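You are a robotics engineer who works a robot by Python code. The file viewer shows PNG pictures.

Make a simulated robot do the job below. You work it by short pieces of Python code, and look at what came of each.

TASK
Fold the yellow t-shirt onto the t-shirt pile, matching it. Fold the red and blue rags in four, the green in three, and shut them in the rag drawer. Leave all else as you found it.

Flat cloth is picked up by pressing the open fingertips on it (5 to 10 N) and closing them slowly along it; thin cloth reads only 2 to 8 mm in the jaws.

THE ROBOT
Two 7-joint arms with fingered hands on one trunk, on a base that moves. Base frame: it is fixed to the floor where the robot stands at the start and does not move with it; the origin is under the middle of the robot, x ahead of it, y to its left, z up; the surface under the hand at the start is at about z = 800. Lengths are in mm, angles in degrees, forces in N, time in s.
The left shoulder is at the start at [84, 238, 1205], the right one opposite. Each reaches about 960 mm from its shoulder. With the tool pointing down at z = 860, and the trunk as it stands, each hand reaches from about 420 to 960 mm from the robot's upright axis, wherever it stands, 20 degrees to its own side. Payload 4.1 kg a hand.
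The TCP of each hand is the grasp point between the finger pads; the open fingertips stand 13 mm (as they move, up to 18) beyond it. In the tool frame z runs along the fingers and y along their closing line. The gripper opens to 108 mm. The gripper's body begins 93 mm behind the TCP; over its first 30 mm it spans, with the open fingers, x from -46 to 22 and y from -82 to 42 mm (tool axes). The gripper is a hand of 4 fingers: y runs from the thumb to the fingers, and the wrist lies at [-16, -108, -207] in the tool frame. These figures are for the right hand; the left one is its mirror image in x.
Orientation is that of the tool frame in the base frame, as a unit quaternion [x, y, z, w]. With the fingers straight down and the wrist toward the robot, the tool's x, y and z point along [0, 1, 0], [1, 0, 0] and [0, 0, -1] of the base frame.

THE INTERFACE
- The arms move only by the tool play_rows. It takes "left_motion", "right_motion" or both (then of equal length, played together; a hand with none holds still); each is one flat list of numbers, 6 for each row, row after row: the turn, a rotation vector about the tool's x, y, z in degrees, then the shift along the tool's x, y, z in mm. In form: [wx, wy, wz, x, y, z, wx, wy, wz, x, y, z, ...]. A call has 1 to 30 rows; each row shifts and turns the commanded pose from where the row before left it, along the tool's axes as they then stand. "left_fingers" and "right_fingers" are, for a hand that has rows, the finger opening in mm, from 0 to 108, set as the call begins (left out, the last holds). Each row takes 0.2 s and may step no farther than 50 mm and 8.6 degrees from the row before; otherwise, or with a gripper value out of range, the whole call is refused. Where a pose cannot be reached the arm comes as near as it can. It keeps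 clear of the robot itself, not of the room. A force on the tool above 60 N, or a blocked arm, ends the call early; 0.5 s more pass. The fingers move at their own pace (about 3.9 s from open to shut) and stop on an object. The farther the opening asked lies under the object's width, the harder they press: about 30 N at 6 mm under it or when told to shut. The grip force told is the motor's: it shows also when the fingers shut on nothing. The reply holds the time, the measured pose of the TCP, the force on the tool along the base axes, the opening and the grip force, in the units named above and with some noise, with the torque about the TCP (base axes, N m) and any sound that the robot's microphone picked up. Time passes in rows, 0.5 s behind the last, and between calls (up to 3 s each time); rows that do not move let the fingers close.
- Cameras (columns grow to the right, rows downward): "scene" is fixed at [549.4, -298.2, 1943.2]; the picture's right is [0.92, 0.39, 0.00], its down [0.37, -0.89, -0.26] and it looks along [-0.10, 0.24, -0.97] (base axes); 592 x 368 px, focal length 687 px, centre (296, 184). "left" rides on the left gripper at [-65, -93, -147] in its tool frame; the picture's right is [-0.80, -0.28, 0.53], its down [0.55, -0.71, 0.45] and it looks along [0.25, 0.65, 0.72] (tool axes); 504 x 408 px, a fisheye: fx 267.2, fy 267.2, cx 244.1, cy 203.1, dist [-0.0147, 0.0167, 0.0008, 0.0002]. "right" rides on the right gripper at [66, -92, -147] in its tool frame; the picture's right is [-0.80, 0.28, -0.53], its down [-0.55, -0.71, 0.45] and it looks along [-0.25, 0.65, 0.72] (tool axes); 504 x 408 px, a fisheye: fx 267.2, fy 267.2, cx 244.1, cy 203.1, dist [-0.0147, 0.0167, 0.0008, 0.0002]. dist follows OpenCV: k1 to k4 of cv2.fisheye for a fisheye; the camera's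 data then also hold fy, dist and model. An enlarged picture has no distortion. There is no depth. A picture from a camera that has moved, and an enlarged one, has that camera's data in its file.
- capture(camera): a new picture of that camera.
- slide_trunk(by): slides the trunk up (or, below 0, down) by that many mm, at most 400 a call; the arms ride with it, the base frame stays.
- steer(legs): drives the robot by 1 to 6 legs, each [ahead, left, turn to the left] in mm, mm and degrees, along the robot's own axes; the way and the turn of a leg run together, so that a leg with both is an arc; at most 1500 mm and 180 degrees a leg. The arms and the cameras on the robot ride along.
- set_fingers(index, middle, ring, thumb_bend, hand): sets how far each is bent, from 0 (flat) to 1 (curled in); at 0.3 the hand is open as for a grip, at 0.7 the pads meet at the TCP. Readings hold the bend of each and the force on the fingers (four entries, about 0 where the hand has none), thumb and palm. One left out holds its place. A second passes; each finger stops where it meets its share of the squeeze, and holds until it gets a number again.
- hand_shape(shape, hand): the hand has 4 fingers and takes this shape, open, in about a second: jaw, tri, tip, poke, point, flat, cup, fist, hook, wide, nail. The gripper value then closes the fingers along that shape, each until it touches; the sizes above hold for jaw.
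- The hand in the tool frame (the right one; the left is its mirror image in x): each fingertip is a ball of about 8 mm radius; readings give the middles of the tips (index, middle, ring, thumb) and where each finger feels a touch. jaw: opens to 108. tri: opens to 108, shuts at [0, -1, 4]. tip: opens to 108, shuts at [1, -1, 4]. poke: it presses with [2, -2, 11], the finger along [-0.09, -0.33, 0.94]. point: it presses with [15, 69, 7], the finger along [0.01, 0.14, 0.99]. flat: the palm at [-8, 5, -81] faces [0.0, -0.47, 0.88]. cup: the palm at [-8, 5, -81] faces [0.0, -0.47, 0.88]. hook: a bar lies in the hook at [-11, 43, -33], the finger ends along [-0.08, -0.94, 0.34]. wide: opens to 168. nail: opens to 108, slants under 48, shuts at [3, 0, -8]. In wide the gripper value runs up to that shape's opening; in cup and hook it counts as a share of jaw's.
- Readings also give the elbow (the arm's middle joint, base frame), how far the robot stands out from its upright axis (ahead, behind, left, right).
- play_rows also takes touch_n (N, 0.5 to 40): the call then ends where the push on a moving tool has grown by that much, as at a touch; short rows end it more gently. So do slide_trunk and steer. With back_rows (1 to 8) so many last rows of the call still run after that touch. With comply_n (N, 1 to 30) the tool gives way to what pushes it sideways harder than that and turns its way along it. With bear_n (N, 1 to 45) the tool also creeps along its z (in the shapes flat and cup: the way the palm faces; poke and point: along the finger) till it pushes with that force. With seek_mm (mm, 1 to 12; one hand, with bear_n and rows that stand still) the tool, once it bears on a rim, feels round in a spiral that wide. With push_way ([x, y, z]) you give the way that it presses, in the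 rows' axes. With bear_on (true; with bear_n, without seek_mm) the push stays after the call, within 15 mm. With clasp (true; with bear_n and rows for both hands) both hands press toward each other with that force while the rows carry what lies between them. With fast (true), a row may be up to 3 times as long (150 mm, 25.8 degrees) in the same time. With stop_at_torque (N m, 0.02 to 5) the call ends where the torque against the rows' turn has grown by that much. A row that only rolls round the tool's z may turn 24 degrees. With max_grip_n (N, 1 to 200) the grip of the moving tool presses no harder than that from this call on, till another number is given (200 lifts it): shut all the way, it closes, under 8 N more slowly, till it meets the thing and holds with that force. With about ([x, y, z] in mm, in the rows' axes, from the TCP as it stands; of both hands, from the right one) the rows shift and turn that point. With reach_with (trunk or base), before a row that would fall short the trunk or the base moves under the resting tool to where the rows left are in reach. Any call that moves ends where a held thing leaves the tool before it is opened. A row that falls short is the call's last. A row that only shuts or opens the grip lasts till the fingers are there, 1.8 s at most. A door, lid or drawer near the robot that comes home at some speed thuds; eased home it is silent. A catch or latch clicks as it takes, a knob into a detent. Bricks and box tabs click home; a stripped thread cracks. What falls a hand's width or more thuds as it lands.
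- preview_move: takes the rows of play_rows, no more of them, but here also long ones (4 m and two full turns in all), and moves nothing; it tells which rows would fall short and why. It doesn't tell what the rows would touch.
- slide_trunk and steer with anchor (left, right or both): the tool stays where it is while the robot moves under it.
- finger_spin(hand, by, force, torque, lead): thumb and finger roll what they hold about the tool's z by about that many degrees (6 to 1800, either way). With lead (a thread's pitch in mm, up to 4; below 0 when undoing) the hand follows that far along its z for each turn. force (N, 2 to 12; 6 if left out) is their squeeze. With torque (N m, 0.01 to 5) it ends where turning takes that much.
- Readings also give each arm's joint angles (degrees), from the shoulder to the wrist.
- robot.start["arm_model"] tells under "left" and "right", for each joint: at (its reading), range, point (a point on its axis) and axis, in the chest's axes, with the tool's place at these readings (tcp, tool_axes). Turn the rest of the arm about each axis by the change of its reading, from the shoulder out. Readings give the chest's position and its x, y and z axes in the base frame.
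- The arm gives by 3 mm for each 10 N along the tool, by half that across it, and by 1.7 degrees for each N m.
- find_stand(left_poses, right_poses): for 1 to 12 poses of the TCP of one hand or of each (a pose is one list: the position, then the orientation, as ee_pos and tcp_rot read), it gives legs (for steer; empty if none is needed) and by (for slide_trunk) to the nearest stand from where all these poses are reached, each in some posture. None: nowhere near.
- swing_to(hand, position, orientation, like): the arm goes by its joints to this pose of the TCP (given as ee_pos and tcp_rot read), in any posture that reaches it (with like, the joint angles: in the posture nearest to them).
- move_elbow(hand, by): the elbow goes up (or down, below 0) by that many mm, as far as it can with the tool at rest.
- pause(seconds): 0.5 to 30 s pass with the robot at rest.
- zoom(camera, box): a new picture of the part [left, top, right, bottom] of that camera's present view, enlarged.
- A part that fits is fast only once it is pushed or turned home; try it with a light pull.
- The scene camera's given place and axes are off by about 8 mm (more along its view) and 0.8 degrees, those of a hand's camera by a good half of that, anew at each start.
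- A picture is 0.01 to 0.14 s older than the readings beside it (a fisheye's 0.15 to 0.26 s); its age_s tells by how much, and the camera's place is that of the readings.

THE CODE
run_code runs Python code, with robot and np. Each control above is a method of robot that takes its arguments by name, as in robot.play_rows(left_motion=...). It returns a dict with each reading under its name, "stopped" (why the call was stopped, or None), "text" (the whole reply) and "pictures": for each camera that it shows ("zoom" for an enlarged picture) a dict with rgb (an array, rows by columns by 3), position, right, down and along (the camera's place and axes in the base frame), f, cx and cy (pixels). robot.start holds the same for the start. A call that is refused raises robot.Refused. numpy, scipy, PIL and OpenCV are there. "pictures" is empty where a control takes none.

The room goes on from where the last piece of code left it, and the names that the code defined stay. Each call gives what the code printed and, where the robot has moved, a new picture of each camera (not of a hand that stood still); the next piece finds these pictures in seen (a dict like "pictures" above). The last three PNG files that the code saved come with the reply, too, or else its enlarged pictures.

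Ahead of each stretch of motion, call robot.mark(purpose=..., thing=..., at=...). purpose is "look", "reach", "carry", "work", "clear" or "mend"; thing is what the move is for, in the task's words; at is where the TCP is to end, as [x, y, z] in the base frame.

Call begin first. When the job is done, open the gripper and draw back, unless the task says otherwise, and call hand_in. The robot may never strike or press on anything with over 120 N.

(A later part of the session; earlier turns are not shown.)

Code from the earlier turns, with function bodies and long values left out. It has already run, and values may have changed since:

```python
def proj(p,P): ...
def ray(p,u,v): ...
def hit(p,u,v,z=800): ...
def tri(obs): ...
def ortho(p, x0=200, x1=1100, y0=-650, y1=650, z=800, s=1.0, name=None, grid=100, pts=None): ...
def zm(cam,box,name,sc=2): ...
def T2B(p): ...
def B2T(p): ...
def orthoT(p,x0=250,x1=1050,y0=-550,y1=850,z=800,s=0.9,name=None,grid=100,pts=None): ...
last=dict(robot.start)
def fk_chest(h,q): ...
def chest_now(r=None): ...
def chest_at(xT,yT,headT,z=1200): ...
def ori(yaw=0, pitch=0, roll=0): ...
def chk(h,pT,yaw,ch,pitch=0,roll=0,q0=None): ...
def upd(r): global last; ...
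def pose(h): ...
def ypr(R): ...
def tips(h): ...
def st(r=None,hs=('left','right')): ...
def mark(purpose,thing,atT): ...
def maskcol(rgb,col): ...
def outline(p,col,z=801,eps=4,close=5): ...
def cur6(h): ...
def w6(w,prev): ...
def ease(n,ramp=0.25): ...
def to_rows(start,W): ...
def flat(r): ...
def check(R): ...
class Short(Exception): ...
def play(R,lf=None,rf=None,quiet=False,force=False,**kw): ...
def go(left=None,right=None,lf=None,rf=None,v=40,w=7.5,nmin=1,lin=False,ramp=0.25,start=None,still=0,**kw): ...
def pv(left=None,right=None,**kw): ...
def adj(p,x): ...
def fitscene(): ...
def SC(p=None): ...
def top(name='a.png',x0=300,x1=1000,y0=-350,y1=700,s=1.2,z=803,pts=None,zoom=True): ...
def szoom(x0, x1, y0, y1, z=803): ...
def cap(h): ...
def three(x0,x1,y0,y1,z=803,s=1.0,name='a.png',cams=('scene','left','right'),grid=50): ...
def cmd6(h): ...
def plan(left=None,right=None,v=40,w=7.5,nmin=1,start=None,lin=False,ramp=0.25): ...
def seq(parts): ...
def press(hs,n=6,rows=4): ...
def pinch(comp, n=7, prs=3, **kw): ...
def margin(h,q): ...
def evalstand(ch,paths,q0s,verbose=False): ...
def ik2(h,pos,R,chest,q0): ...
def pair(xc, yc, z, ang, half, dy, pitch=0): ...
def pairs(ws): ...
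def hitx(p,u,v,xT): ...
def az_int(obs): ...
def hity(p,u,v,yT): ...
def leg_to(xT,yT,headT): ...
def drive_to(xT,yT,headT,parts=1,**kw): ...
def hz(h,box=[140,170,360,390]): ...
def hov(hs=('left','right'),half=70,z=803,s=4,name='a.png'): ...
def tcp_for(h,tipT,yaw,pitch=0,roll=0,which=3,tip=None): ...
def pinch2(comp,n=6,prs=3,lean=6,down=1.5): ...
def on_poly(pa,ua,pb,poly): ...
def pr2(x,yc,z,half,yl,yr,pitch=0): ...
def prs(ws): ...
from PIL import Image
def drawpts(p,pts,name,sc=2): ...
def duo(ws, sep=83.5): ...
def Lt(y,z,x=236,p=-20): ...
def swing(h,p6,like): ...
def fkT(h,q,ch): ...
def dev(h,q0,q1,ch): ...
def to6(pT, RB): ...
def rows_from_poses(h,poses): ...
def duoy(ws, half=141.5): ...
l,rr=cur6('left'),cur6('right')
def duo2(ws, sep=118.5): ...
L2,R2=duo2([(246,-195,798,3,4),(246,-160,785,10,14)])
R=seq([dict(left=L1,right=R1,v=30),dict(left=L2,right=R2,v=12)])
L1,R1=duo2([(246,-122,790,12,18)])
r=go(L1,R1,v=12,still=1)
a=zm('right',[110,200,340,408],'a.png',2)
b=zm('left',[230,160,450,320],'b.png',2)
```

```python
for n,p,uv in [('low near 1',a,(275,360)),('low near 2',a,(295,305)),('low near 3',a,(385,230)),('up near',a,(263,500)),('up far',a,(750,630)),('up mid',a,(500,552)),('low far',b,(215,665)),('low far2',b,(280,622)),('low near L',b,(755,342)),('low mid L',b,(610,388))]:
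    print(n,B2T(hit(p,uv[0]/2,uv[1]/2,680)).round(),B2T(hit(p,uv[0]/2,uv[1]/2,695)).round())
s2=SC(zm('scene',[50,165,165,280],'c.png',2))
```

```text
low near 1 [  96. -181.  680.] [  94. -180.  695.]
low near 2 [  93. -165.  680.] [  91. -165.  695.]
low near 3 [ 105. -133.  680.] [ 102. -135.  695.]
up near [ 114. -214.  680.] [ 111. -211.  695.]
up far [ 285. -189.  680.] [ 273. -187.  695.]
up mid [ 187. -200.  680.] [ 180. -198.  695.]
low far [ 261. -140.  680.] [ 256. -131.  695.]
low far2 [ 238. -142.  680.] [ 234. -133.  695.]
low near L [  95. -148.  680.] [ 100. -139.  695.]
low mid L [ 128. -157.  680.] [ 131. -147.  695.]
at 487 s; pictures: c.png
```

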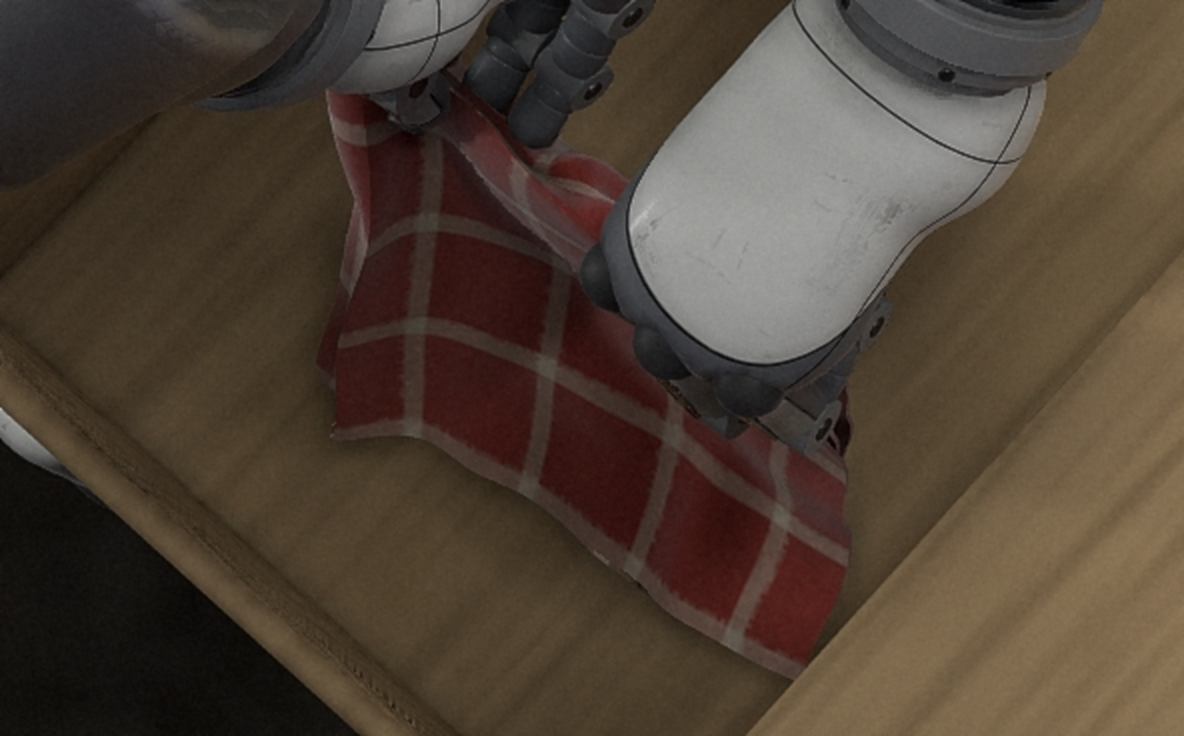

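```python
mark('carry','red rag',[127,-45,704])
L1,R1=duo2([(246,-100,783,14,22),(246,-75,762,18,28),(246,-55,733,22,35),(246,-46,703,24,40)])
r=go(L1,R1,v=13,still=1)
a=zm('right',[110,200,340,408],'a.png',2)
b=zm('left',[230,160,450,320],'b.png',2)
s2=SC(zm('scene',[60,140,190,270],'c.png',2))
```

```text
left T [246.  -44.8 703.6] ypr [-90.   23.7   0.2] F [-0.8  1.   1.7] gap 0.0 grip 29.8 ff [0.1, 0.1, 0.0, 0.0, 0.0, 0.0] elb [ 102.  379. 1025.] q [ 43.  44. -92.  87. -17.  21.  57.]
right T [127.1 -45.8 703.6] ypr [ 90.2 -39.5  -0.2] F [-0.   0.5  3.8] gap 0.0 grip 30.0 ff [0.1, 0.0, 0.0, 0.0, 0.1, 0.1] elb [ 223. -170. 1219.] q [  95.   -1. -134.  109.   61.  -36.   52.]
t 490.9 robot T [-227.  -71.] -0.2 chest z 1226.7
at 491 s; pictures: scene, right, left, a.png, b.png, c.png
```

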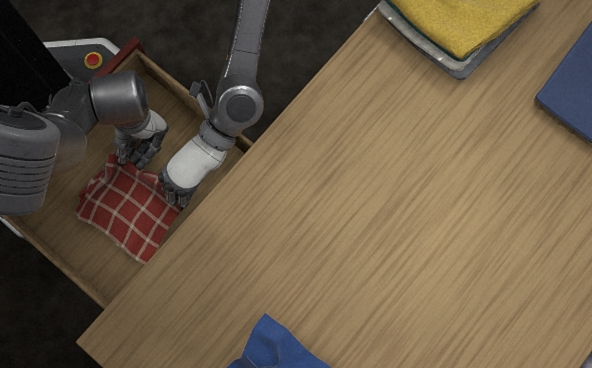

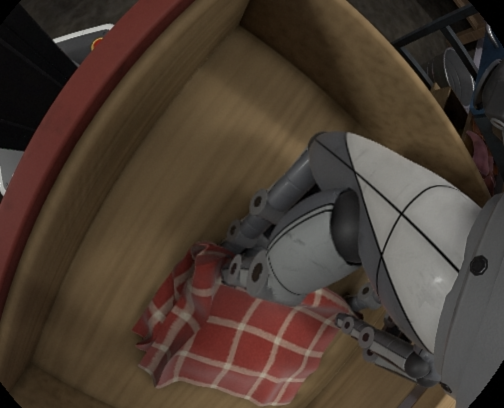

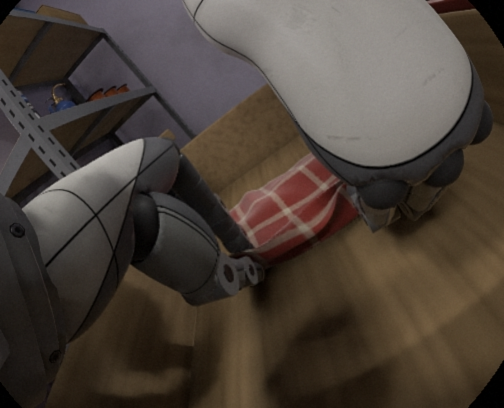

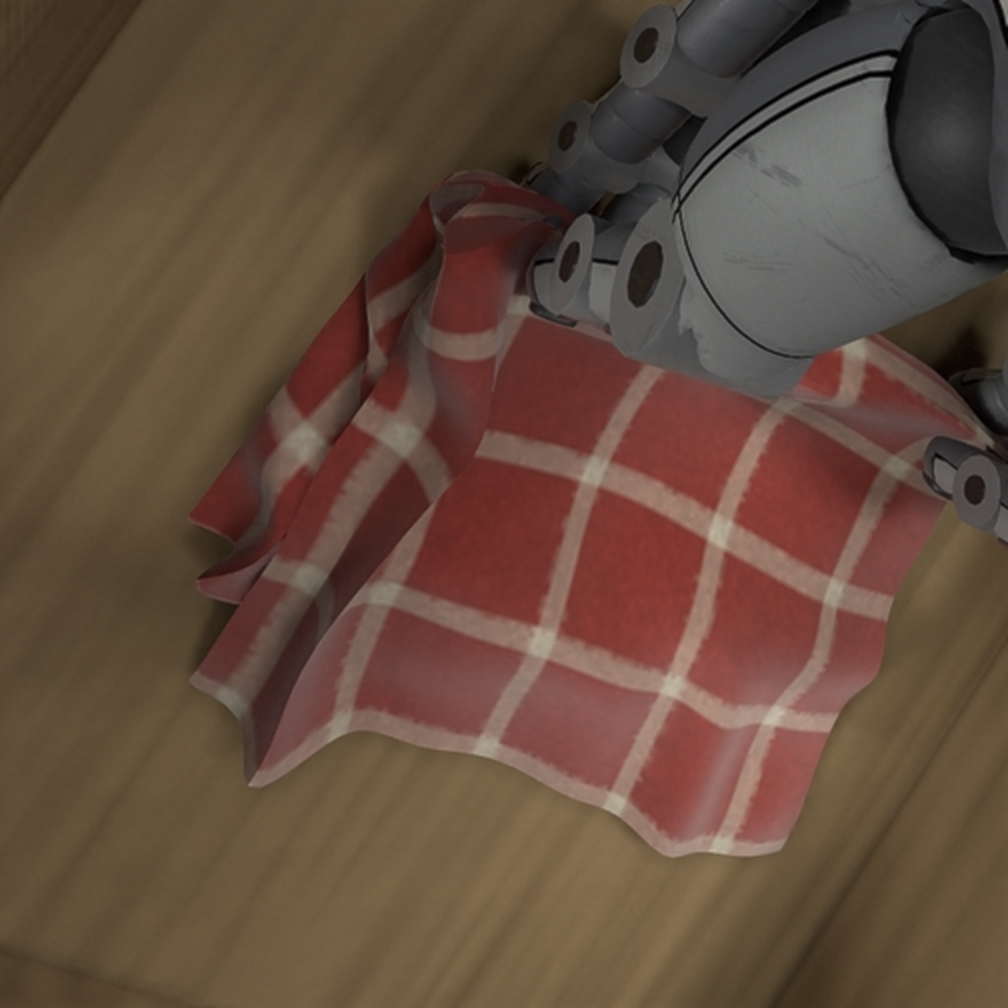

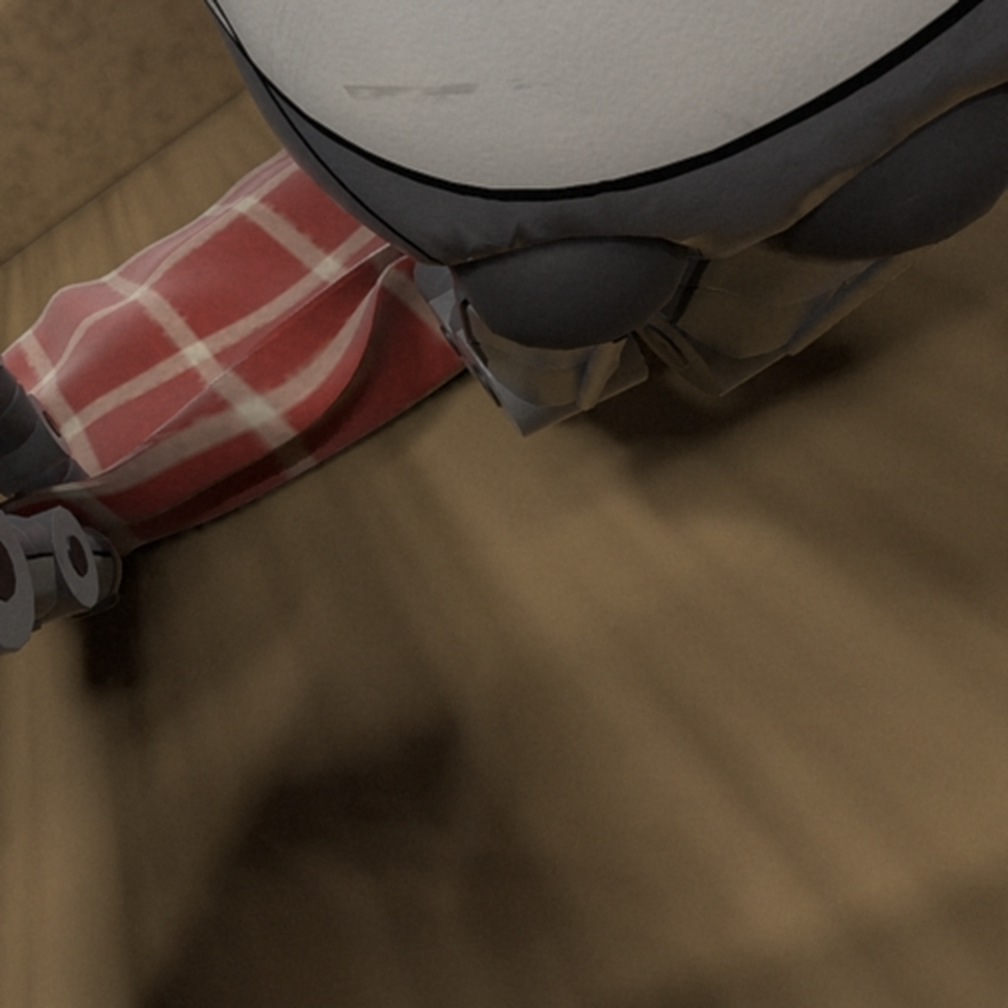

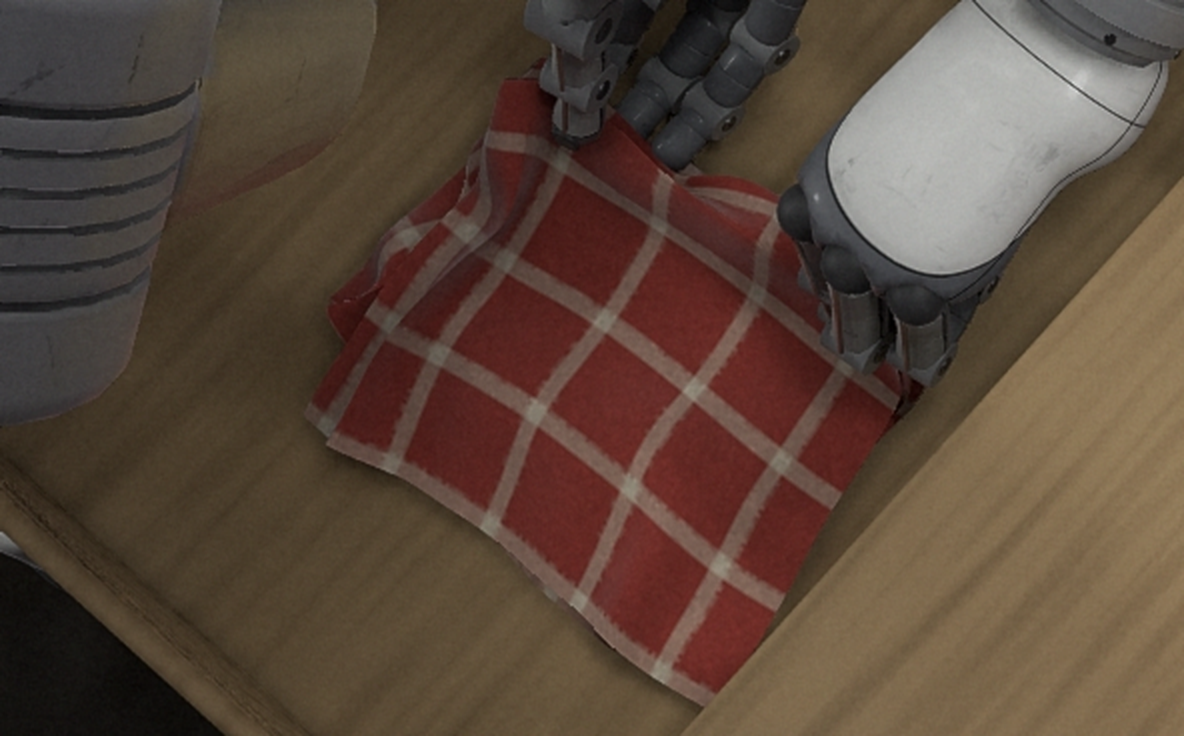

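```python
mark('clear','red rag',[127,0,800])
L1,R1=duo2([(246,-44,705,24,40)])
r=go(L1,R1,lf=20,rf=20,nmin=2,still=2,quiet=True)
r=go([[245,-24,720,-90,22,0],[243,0,790,-85,10,0],[250,40,870,-65,0,0]],[[127,-22,724,90,-36,0],[127,-10,790,88,-15,0],[150,-90,880,65,0,0]],v=24)
a=zm('right',[60,200,300,408],'a.png',2)
b=zm('left',[230,140,450,340],'b.png',2)
o1=orthoT(b,50,320,-230,30,684,2.5,grid=25); o2=orthoT(szoom(50,320,-230,30,684),50,320,-230,30,684,2.5,grid=25)
Image.fromarray(np.hstack([np.array(o1),np.array(o2)])).save('o.png')
```

```text
left T [248.4  39.7 870.2] ypr [-65.   -0.1   0. ] F [0.4 1.1 1.2] gap 20.0 grip 0.0 ff [0.1, 0.0, 0.0, 0.0, 0.1, 0.0] elb [ 169.  391. 1305.] q [  91.   59. -132.  125.   -8.  -16.   93.]
right T [150.6 -91.8 880.1] ypr [65.2  0.2  0.3] F [ 1.7  1.2 -0.7] gap 21.6 grip 0.0 ff [0.1, 0.0, 0.0, 0.0, 0.0, 0.0] elb [ 179. -517. 1184.] q [  71.   50. -109.  142.   13.  -50.   69.]
t 495.9 robot T [-227.  -71.] -0.2 chest z 1228.1
at 496 s; pictures: scene, right, left, a.png, b.png, o.png
```

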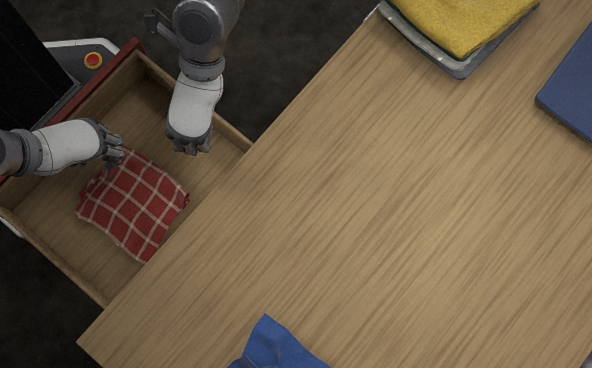

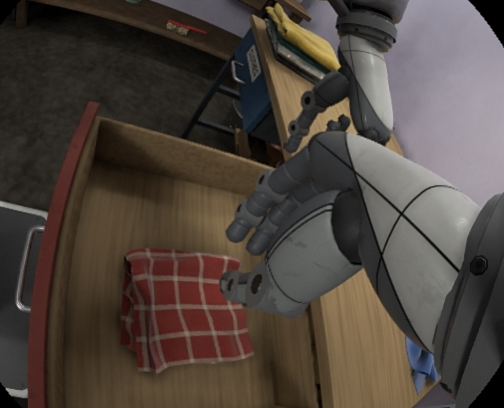

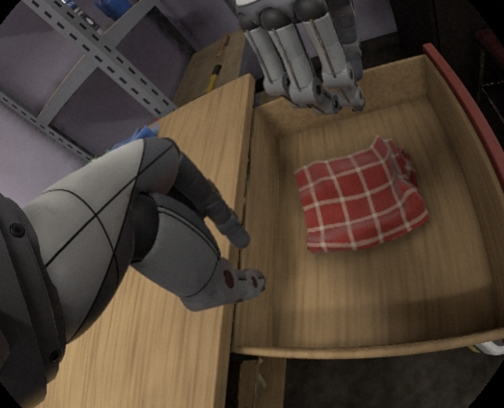

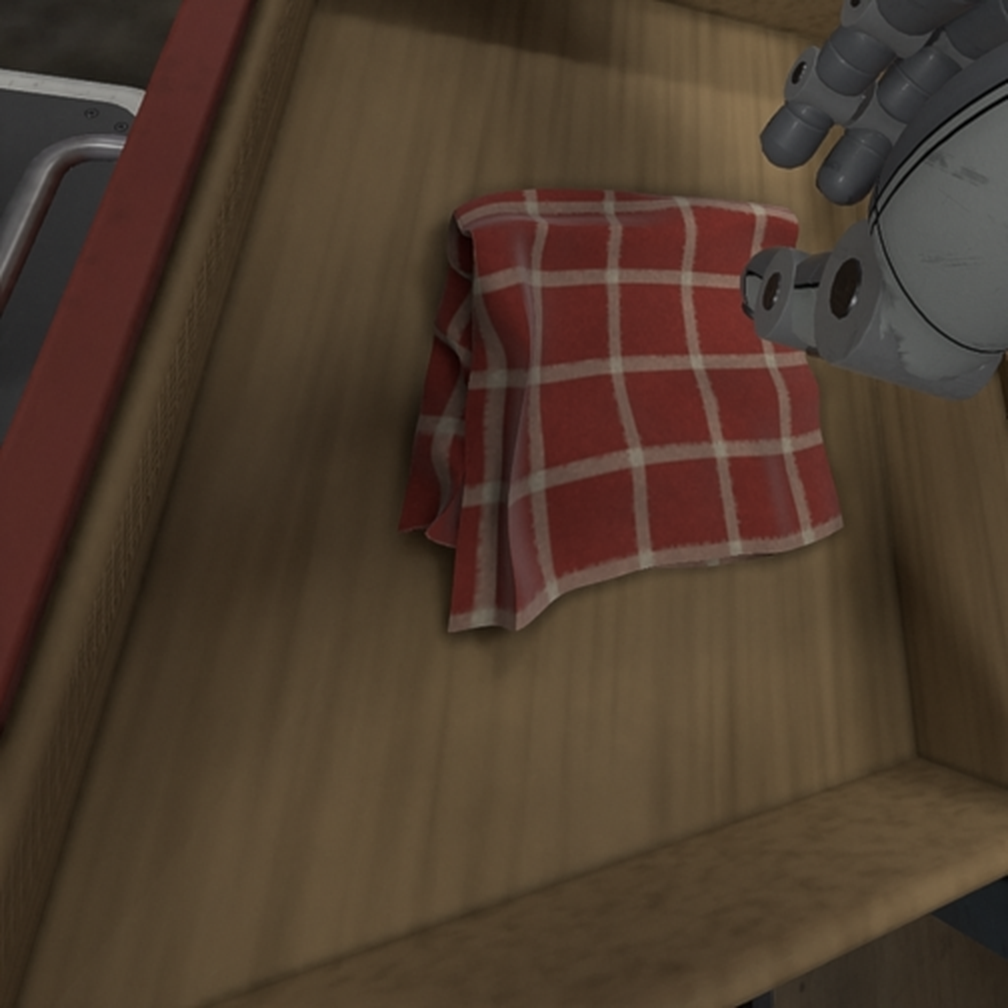

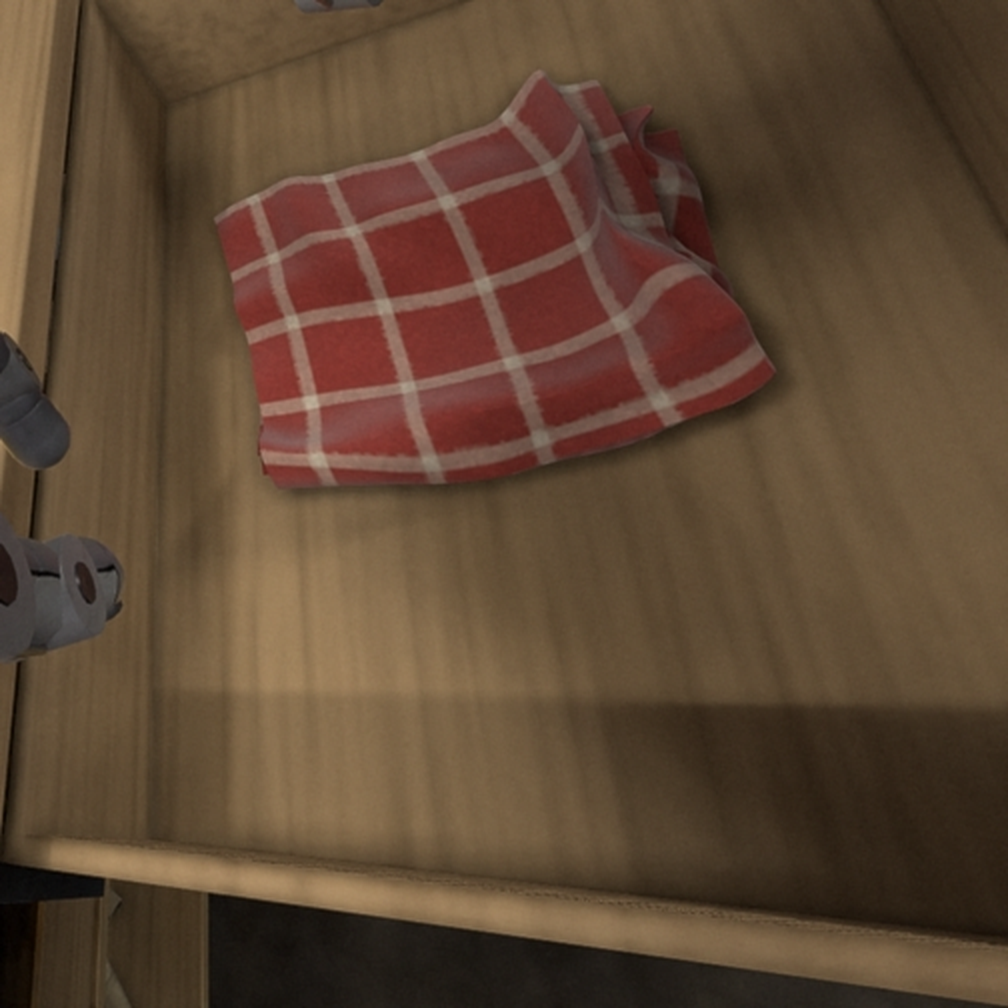

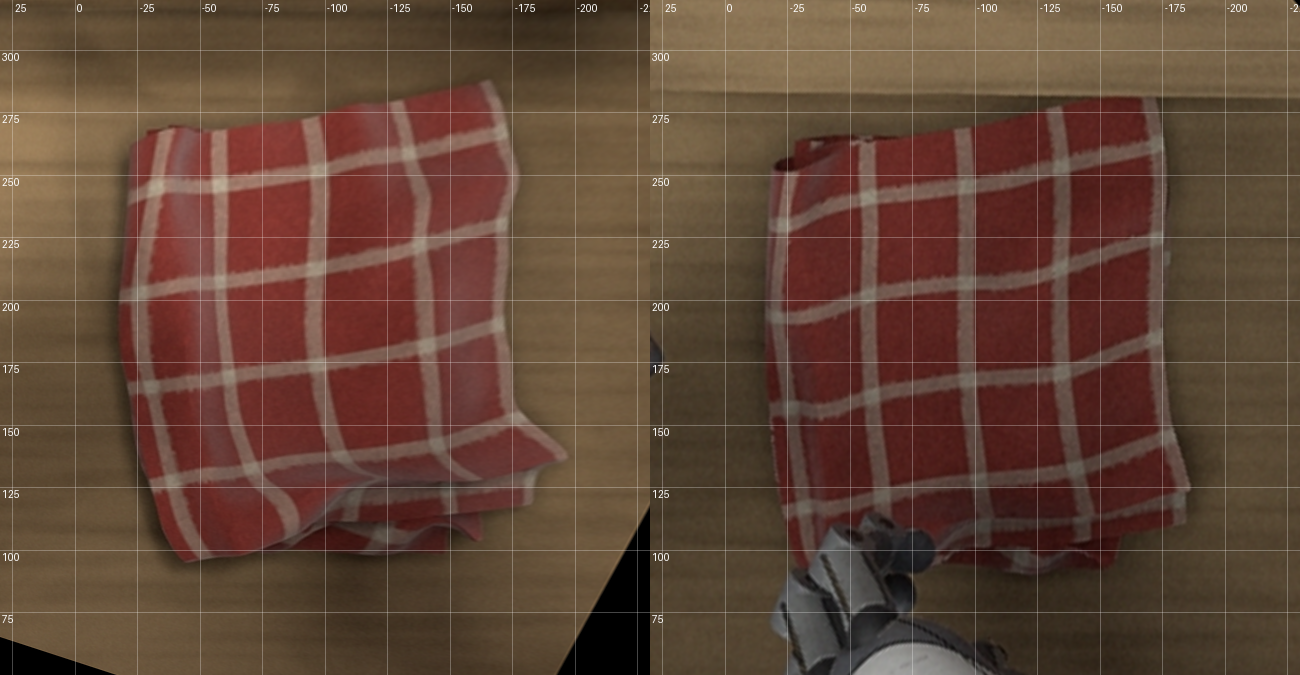

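```python
mark('reach','blue rag',[560,-300,885])
r=go([[370,0,900,-45,0,0],[450,-95,890,-25,0,0]],[[300,-190,910,35,0,0],[470,-285,890,5,0,0]],lf=44,rf=38,v=38,quiet=True)
r=drive_to(-150,-71,0); st(r)
a=zm('right',[60,60,340,360],'a.png',2)
b=zm('left',[160,60,480,360],'b.png',2)
o1=orthoT(b,480,780,-360,-60,802,2.2,grid=25); o2=orthoT(a,480,780,-360,-60,802,2.2,grid=25)
Image.fromarray(np.hstack([np.array(o1),np.array(o2)])).save('o.png')
```

```text
leg [77.1  0.6  0.2]
left T [525.2 -91.8 890.9] ypr [-24.9   0.1  -0. ] F [2.2 1.7 0.4] gap 44.8 grip 0.1 ff [0.1, 0.0, 0.1, 0.0, 0.1, 0.0] elb [ 316.  203. 1324.] q [ 101.   30. -128.   99.   32.  -30.  112.]
right T [ 545.5 -280.6  891.8] ypr [5.3 0.3 0. ] F [2.6 1.5 1.1] gap 37.6 grip 0.0 ff [0.0, 0.1, 0.1, 0.1, 0.0, 0.0] elb [ 235. -551. 1233.] q [ 76.  59. -99. 107.  36. -48.  87.]
t 501.4 robot T [-151.  -71.] -0.2 chest z 1227.5
at 501 s; pictures: scene, right, left, a.png, b.png, o.png
```

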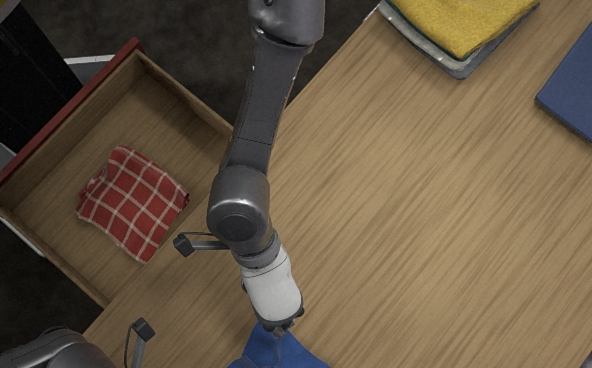

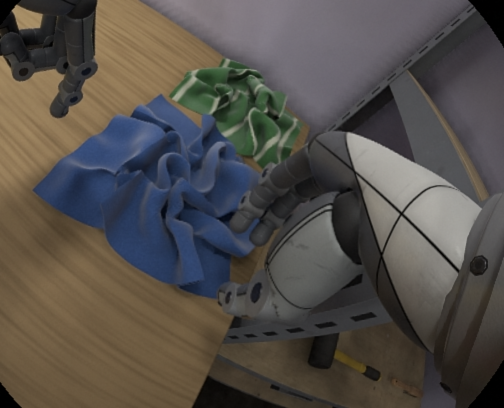

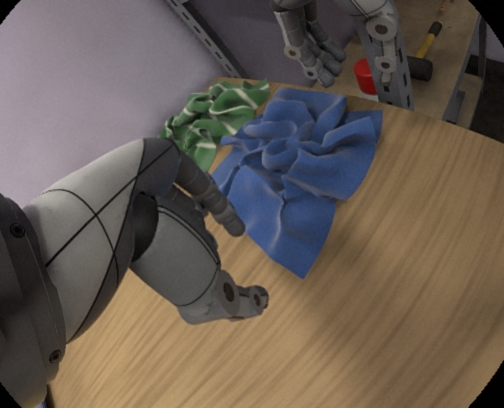

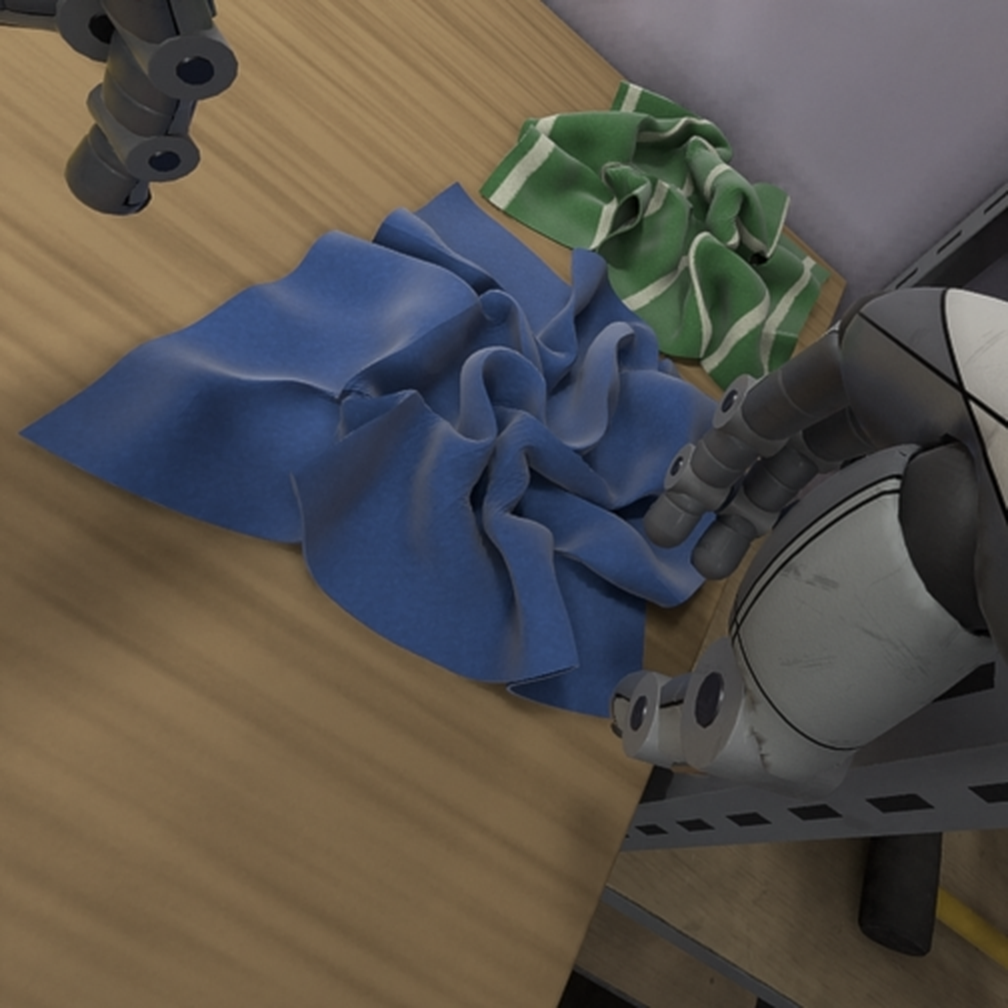

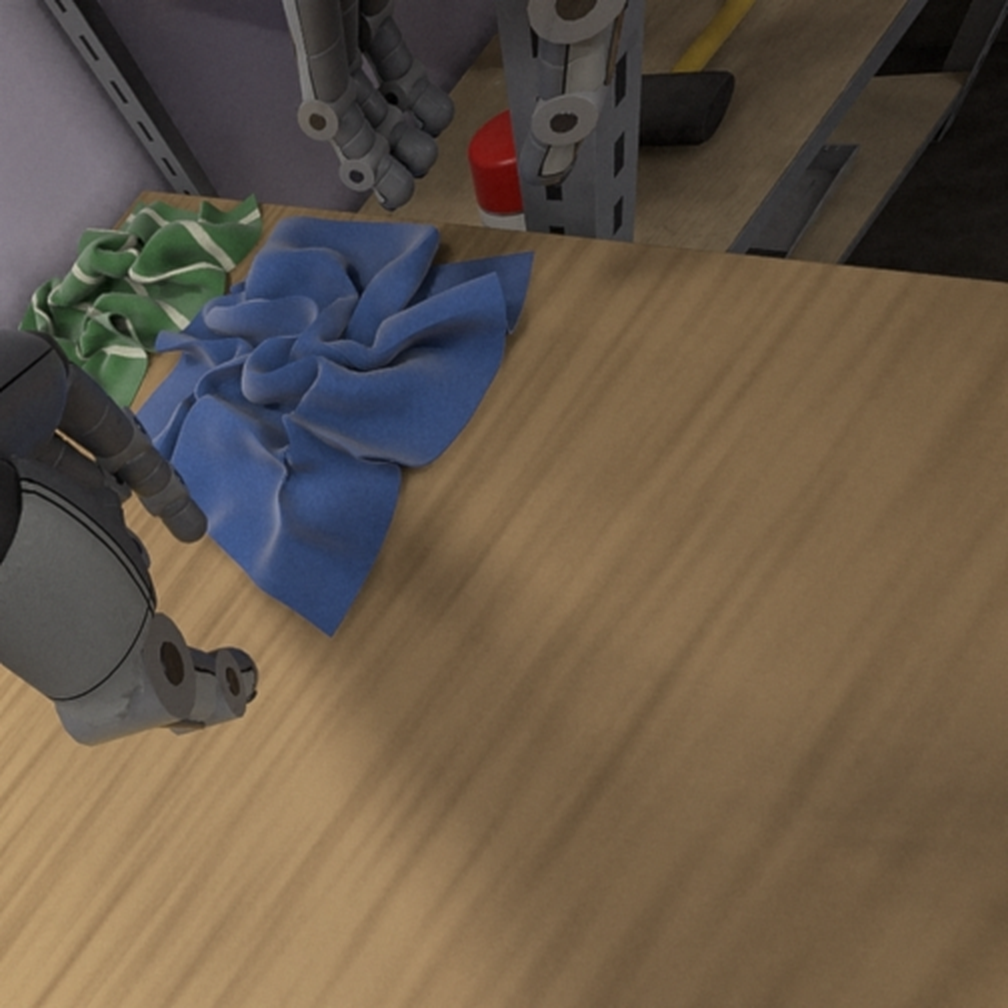

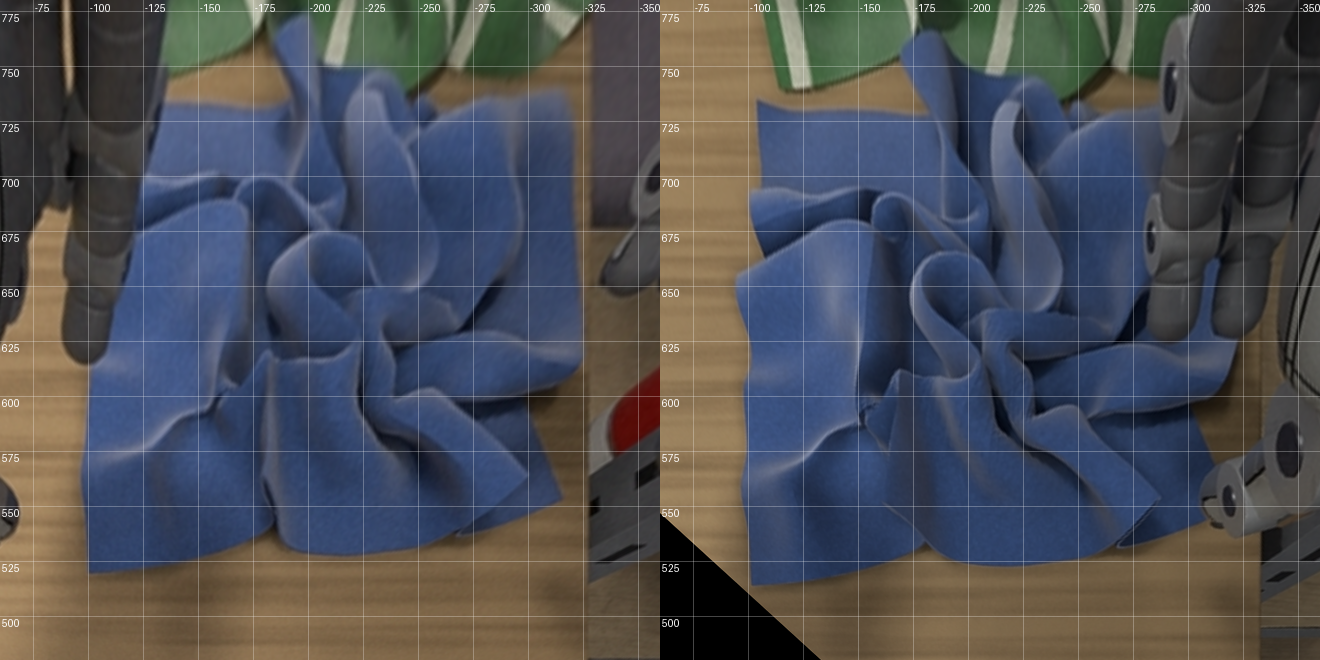

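```python
mark('reach','blue rag',[552,-116,814])
Lp=tcp_for('left',[527,-110,810.3],-15,0.7,0)
Rp=tcp_for('right',[557,-305,810.3],12,25,0)
print(np.round(Lp,1),np.round(Rp,1))
r=go([[Lp[0],Lp[1],845,-17,0.7,0],Lp],[[Rp[0],Rp[1],855,11,22,0],Rp],v=16)
upd(robot.play_rows(left_motion=[0]*18,right_motion=[0]*18,bear_n=7))
r=upd(robot.play_rows(left_motion=[0]*60,left_fingers=0,bear_n=7.5)); st(r)
l=cur6('left')
mark('work','blue rag',[540,-45,835])
r=go(left=[[l[0],l[1]+5,832,-15,0,0],[535,-45,835,-12,0,0]],v=14); st(r)
a=zm('right',[100,120,340,360],'a.png',2)
b=zm('left',[200,60,480,340],'b.png',2)
```

```text
[ 5.559e+02 -1.211e+02  8.137e+02 -1.500e+01  7.000e-01  0.000e+00] [ 578.4 -298.   824.7   12.    25.     0. ]
left T [ 555.5 -120.9  813.4] ypr [-15.1   0.5  -0.1] F [ 1.6 -0.2  1.3] gap 44.8 grip 0.0 ff [0.1, 0.0, 0.0, 0.1, 0.0, 0.0] elb [ 325.  160. 1237.] q [  91.   20. -124.   84.   37.  -36.  112.]
right T [ 578.3 -298.   824.6] ypr [11.7 24.6 -0. ] F [1.1 1.6 5.3] gap 38.0 grip 0.0 ff [0.0, 0.0, 0.1, 0.1, 0.0, 0.1] elb [ 178. -572. 1097.] q [ 49.  55. -83.  92. -17. -35. 105.]
t 503.7 robot T [-151.  -71.] -0.2 chest z 1226.9
left T [ 556.4 -121.3  813.9] ypr [-15.2   0.6  -0.1] F [-1.6  1.5  8.1] gap 0.0 grip 30.1 ff [0.0, 0.1, 0.1, 0.0, 0.0, 0.0] elb [ 325.  159. 1235.] q [  91.   20. -124.   84.   37.  -36.  112.]
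right T [ 578.2 -298.   824.7] ypr [11.7 24.6 -0. ] F [1.1 2.1 5.9] gap 37.6 grip 0.1 ff [0.1, 0.0, 0.0, 0.0, 0.0, 0.0] elb [ 179. -572. 1097.] q [ 49.  55. -83.  91. -17. -35. 105.]
t 509.3 robot T [-151.  -71.] -0.2 chest z 1227.0
left T [534.1 -44.7 835.3] ypr [-12.1  -0.    0. ] F [0.7 0.1 1.4] gap 0.0 grip 30.4 ff [0.0, 0.0, 0.0, 0.0, 0.0, 0.1] elb [ 318.  232. 1263.] q [  92.   32. -124.   97.   32.  -41.  115.]
t 512.2 robot T [-151.  -71.] -0.2 chest z 1223.2
left T [534.1 -44.7 835.3] ypr [-12.1  -0.    0. ] F [0.7 0.1 1.4] gap 0.0 grip 30.4 ff [0.0, 0.0, 0.0, 0.0, 0.0, 0.1] elb [ 318.  232. 1263.] q [  92.   32. -124.   97.   32.  -41.  115.]
right T [ 578.6 -298.2  824.2] ypr [11.7 24.5  0.1] F [1.1 1.4 4.2] gap 38.8 grip 0.1 ff [0.0, 0.0, 0.0, 0.1, 0.0, 0.0] elb [ 179. -573. 1096.] q [ 49.  56. -83.  92. -17. -35. 105.]
t 512.2 robot T [-151.  -71.] -0.2 chest z 1223.2
at 512 s; pictures: scene, right, left, a.png, b.png
```

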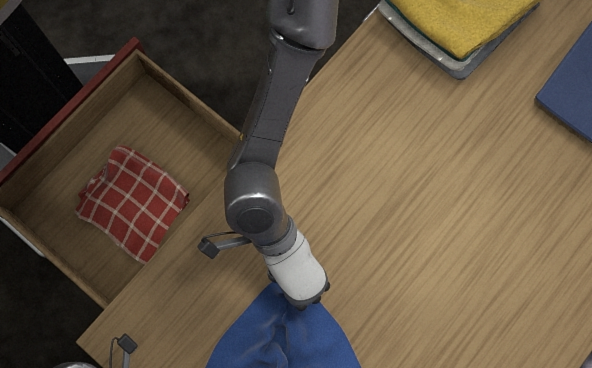

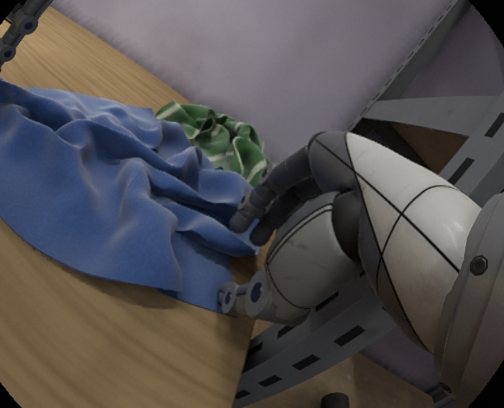

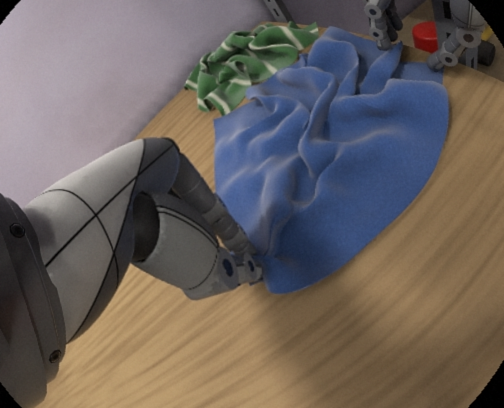

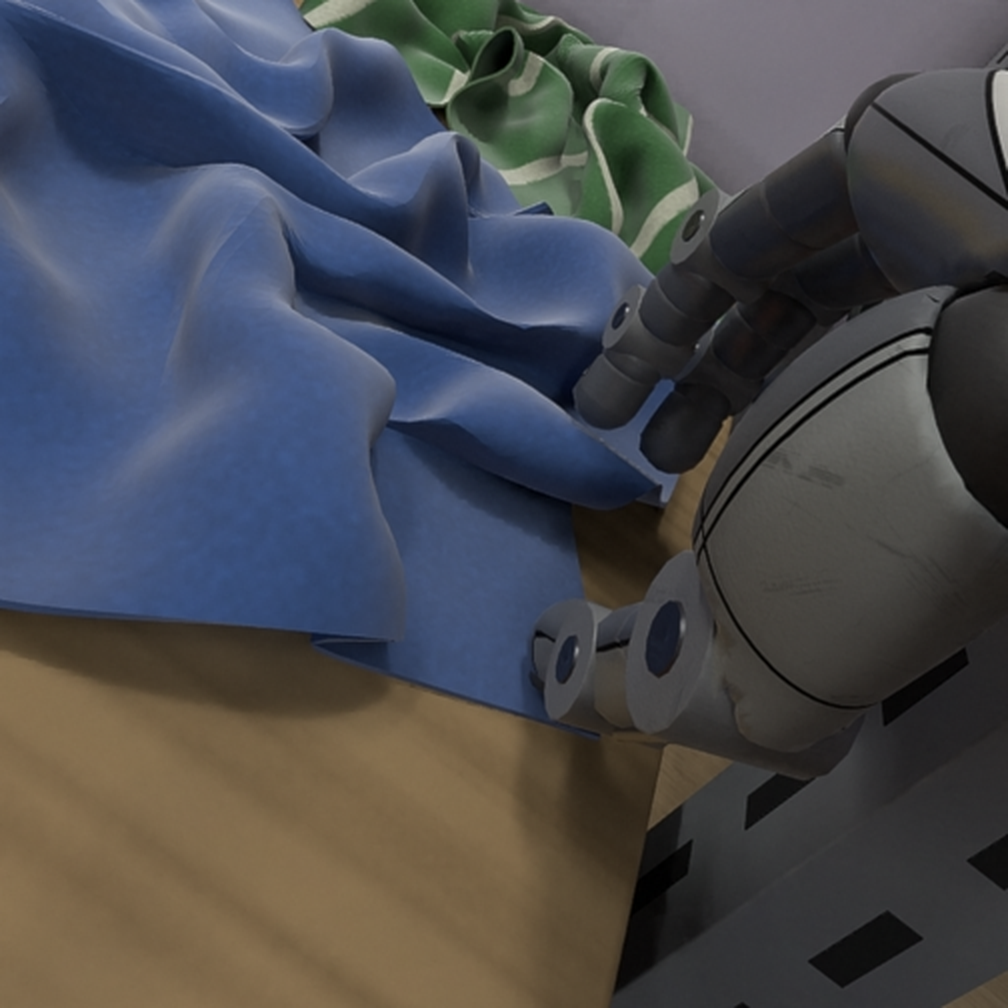

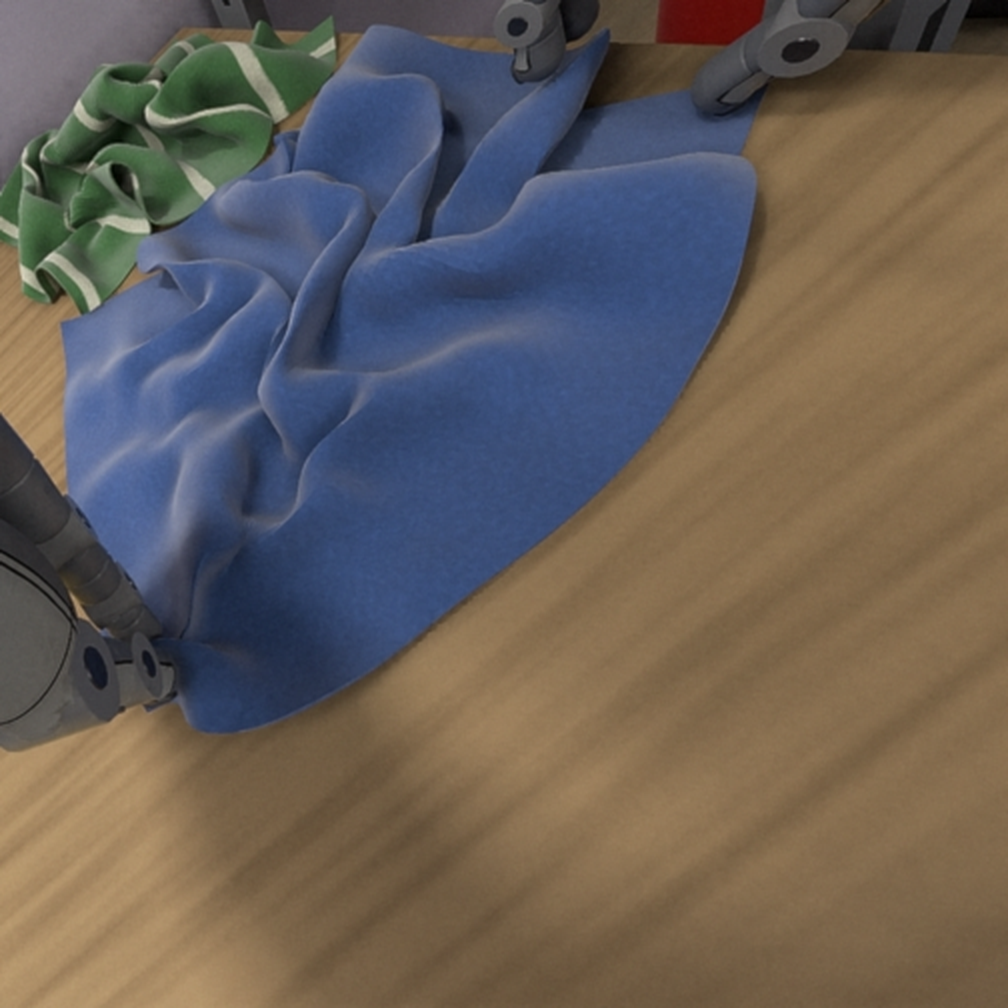

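```python
c=cmd6('right'); print(c.round(1))
mark('work','blue rag',[520,-285,824])
r=go(left=[[485,5,838,-12,0,0]],right=[[c[0]-55,c[1]+12,c[2]-0.6,12,25,0]],v=12)
a=zm('right',[100,120,340,360],'a.png',2)
b=zm('left',[200,60,480,340],'b.png',2)
orthoT(a,440,680,-350,-110,802,3.5,name='o.png',grid=25,pts=[[t[0],t[1],802] for t in tips('right')])
```

```text
[ 5.786e+02 -2.982e+02  8.225e+02  1.170e+01  2.450e+01  1.000e-01]
left T [484.4   4.7 837.3] ypr [-11.6   0.1  -0.1] F [1.9 0.6 1.2] gap 0.0 grip 29.9 ff [0.0, 0.0, 0.1, 0.0, 0.1, 0.0] elb [ 303.  289. 1270.] q [  90.   41. -125.  109.   23.  -46.  119.]
right T [ 524.5 -286.6  824.2] ypr [12.3 25.1 -0.1] F [1.3 1.6 7.5] gap 38.4 grip 0.0 ff [0.0, 0.0, 0.0, 0.1, 0.2, 0.1] elb [ 155. -589. 1092.] q [ 45.  58. -83. 101. -21. -42. 105.]
t 514.3 robot T [-151.  -71.] -0.2 chest z 1226.7
at 514 s; pictures: scene, right, left, a.png, b.png, o.png
```

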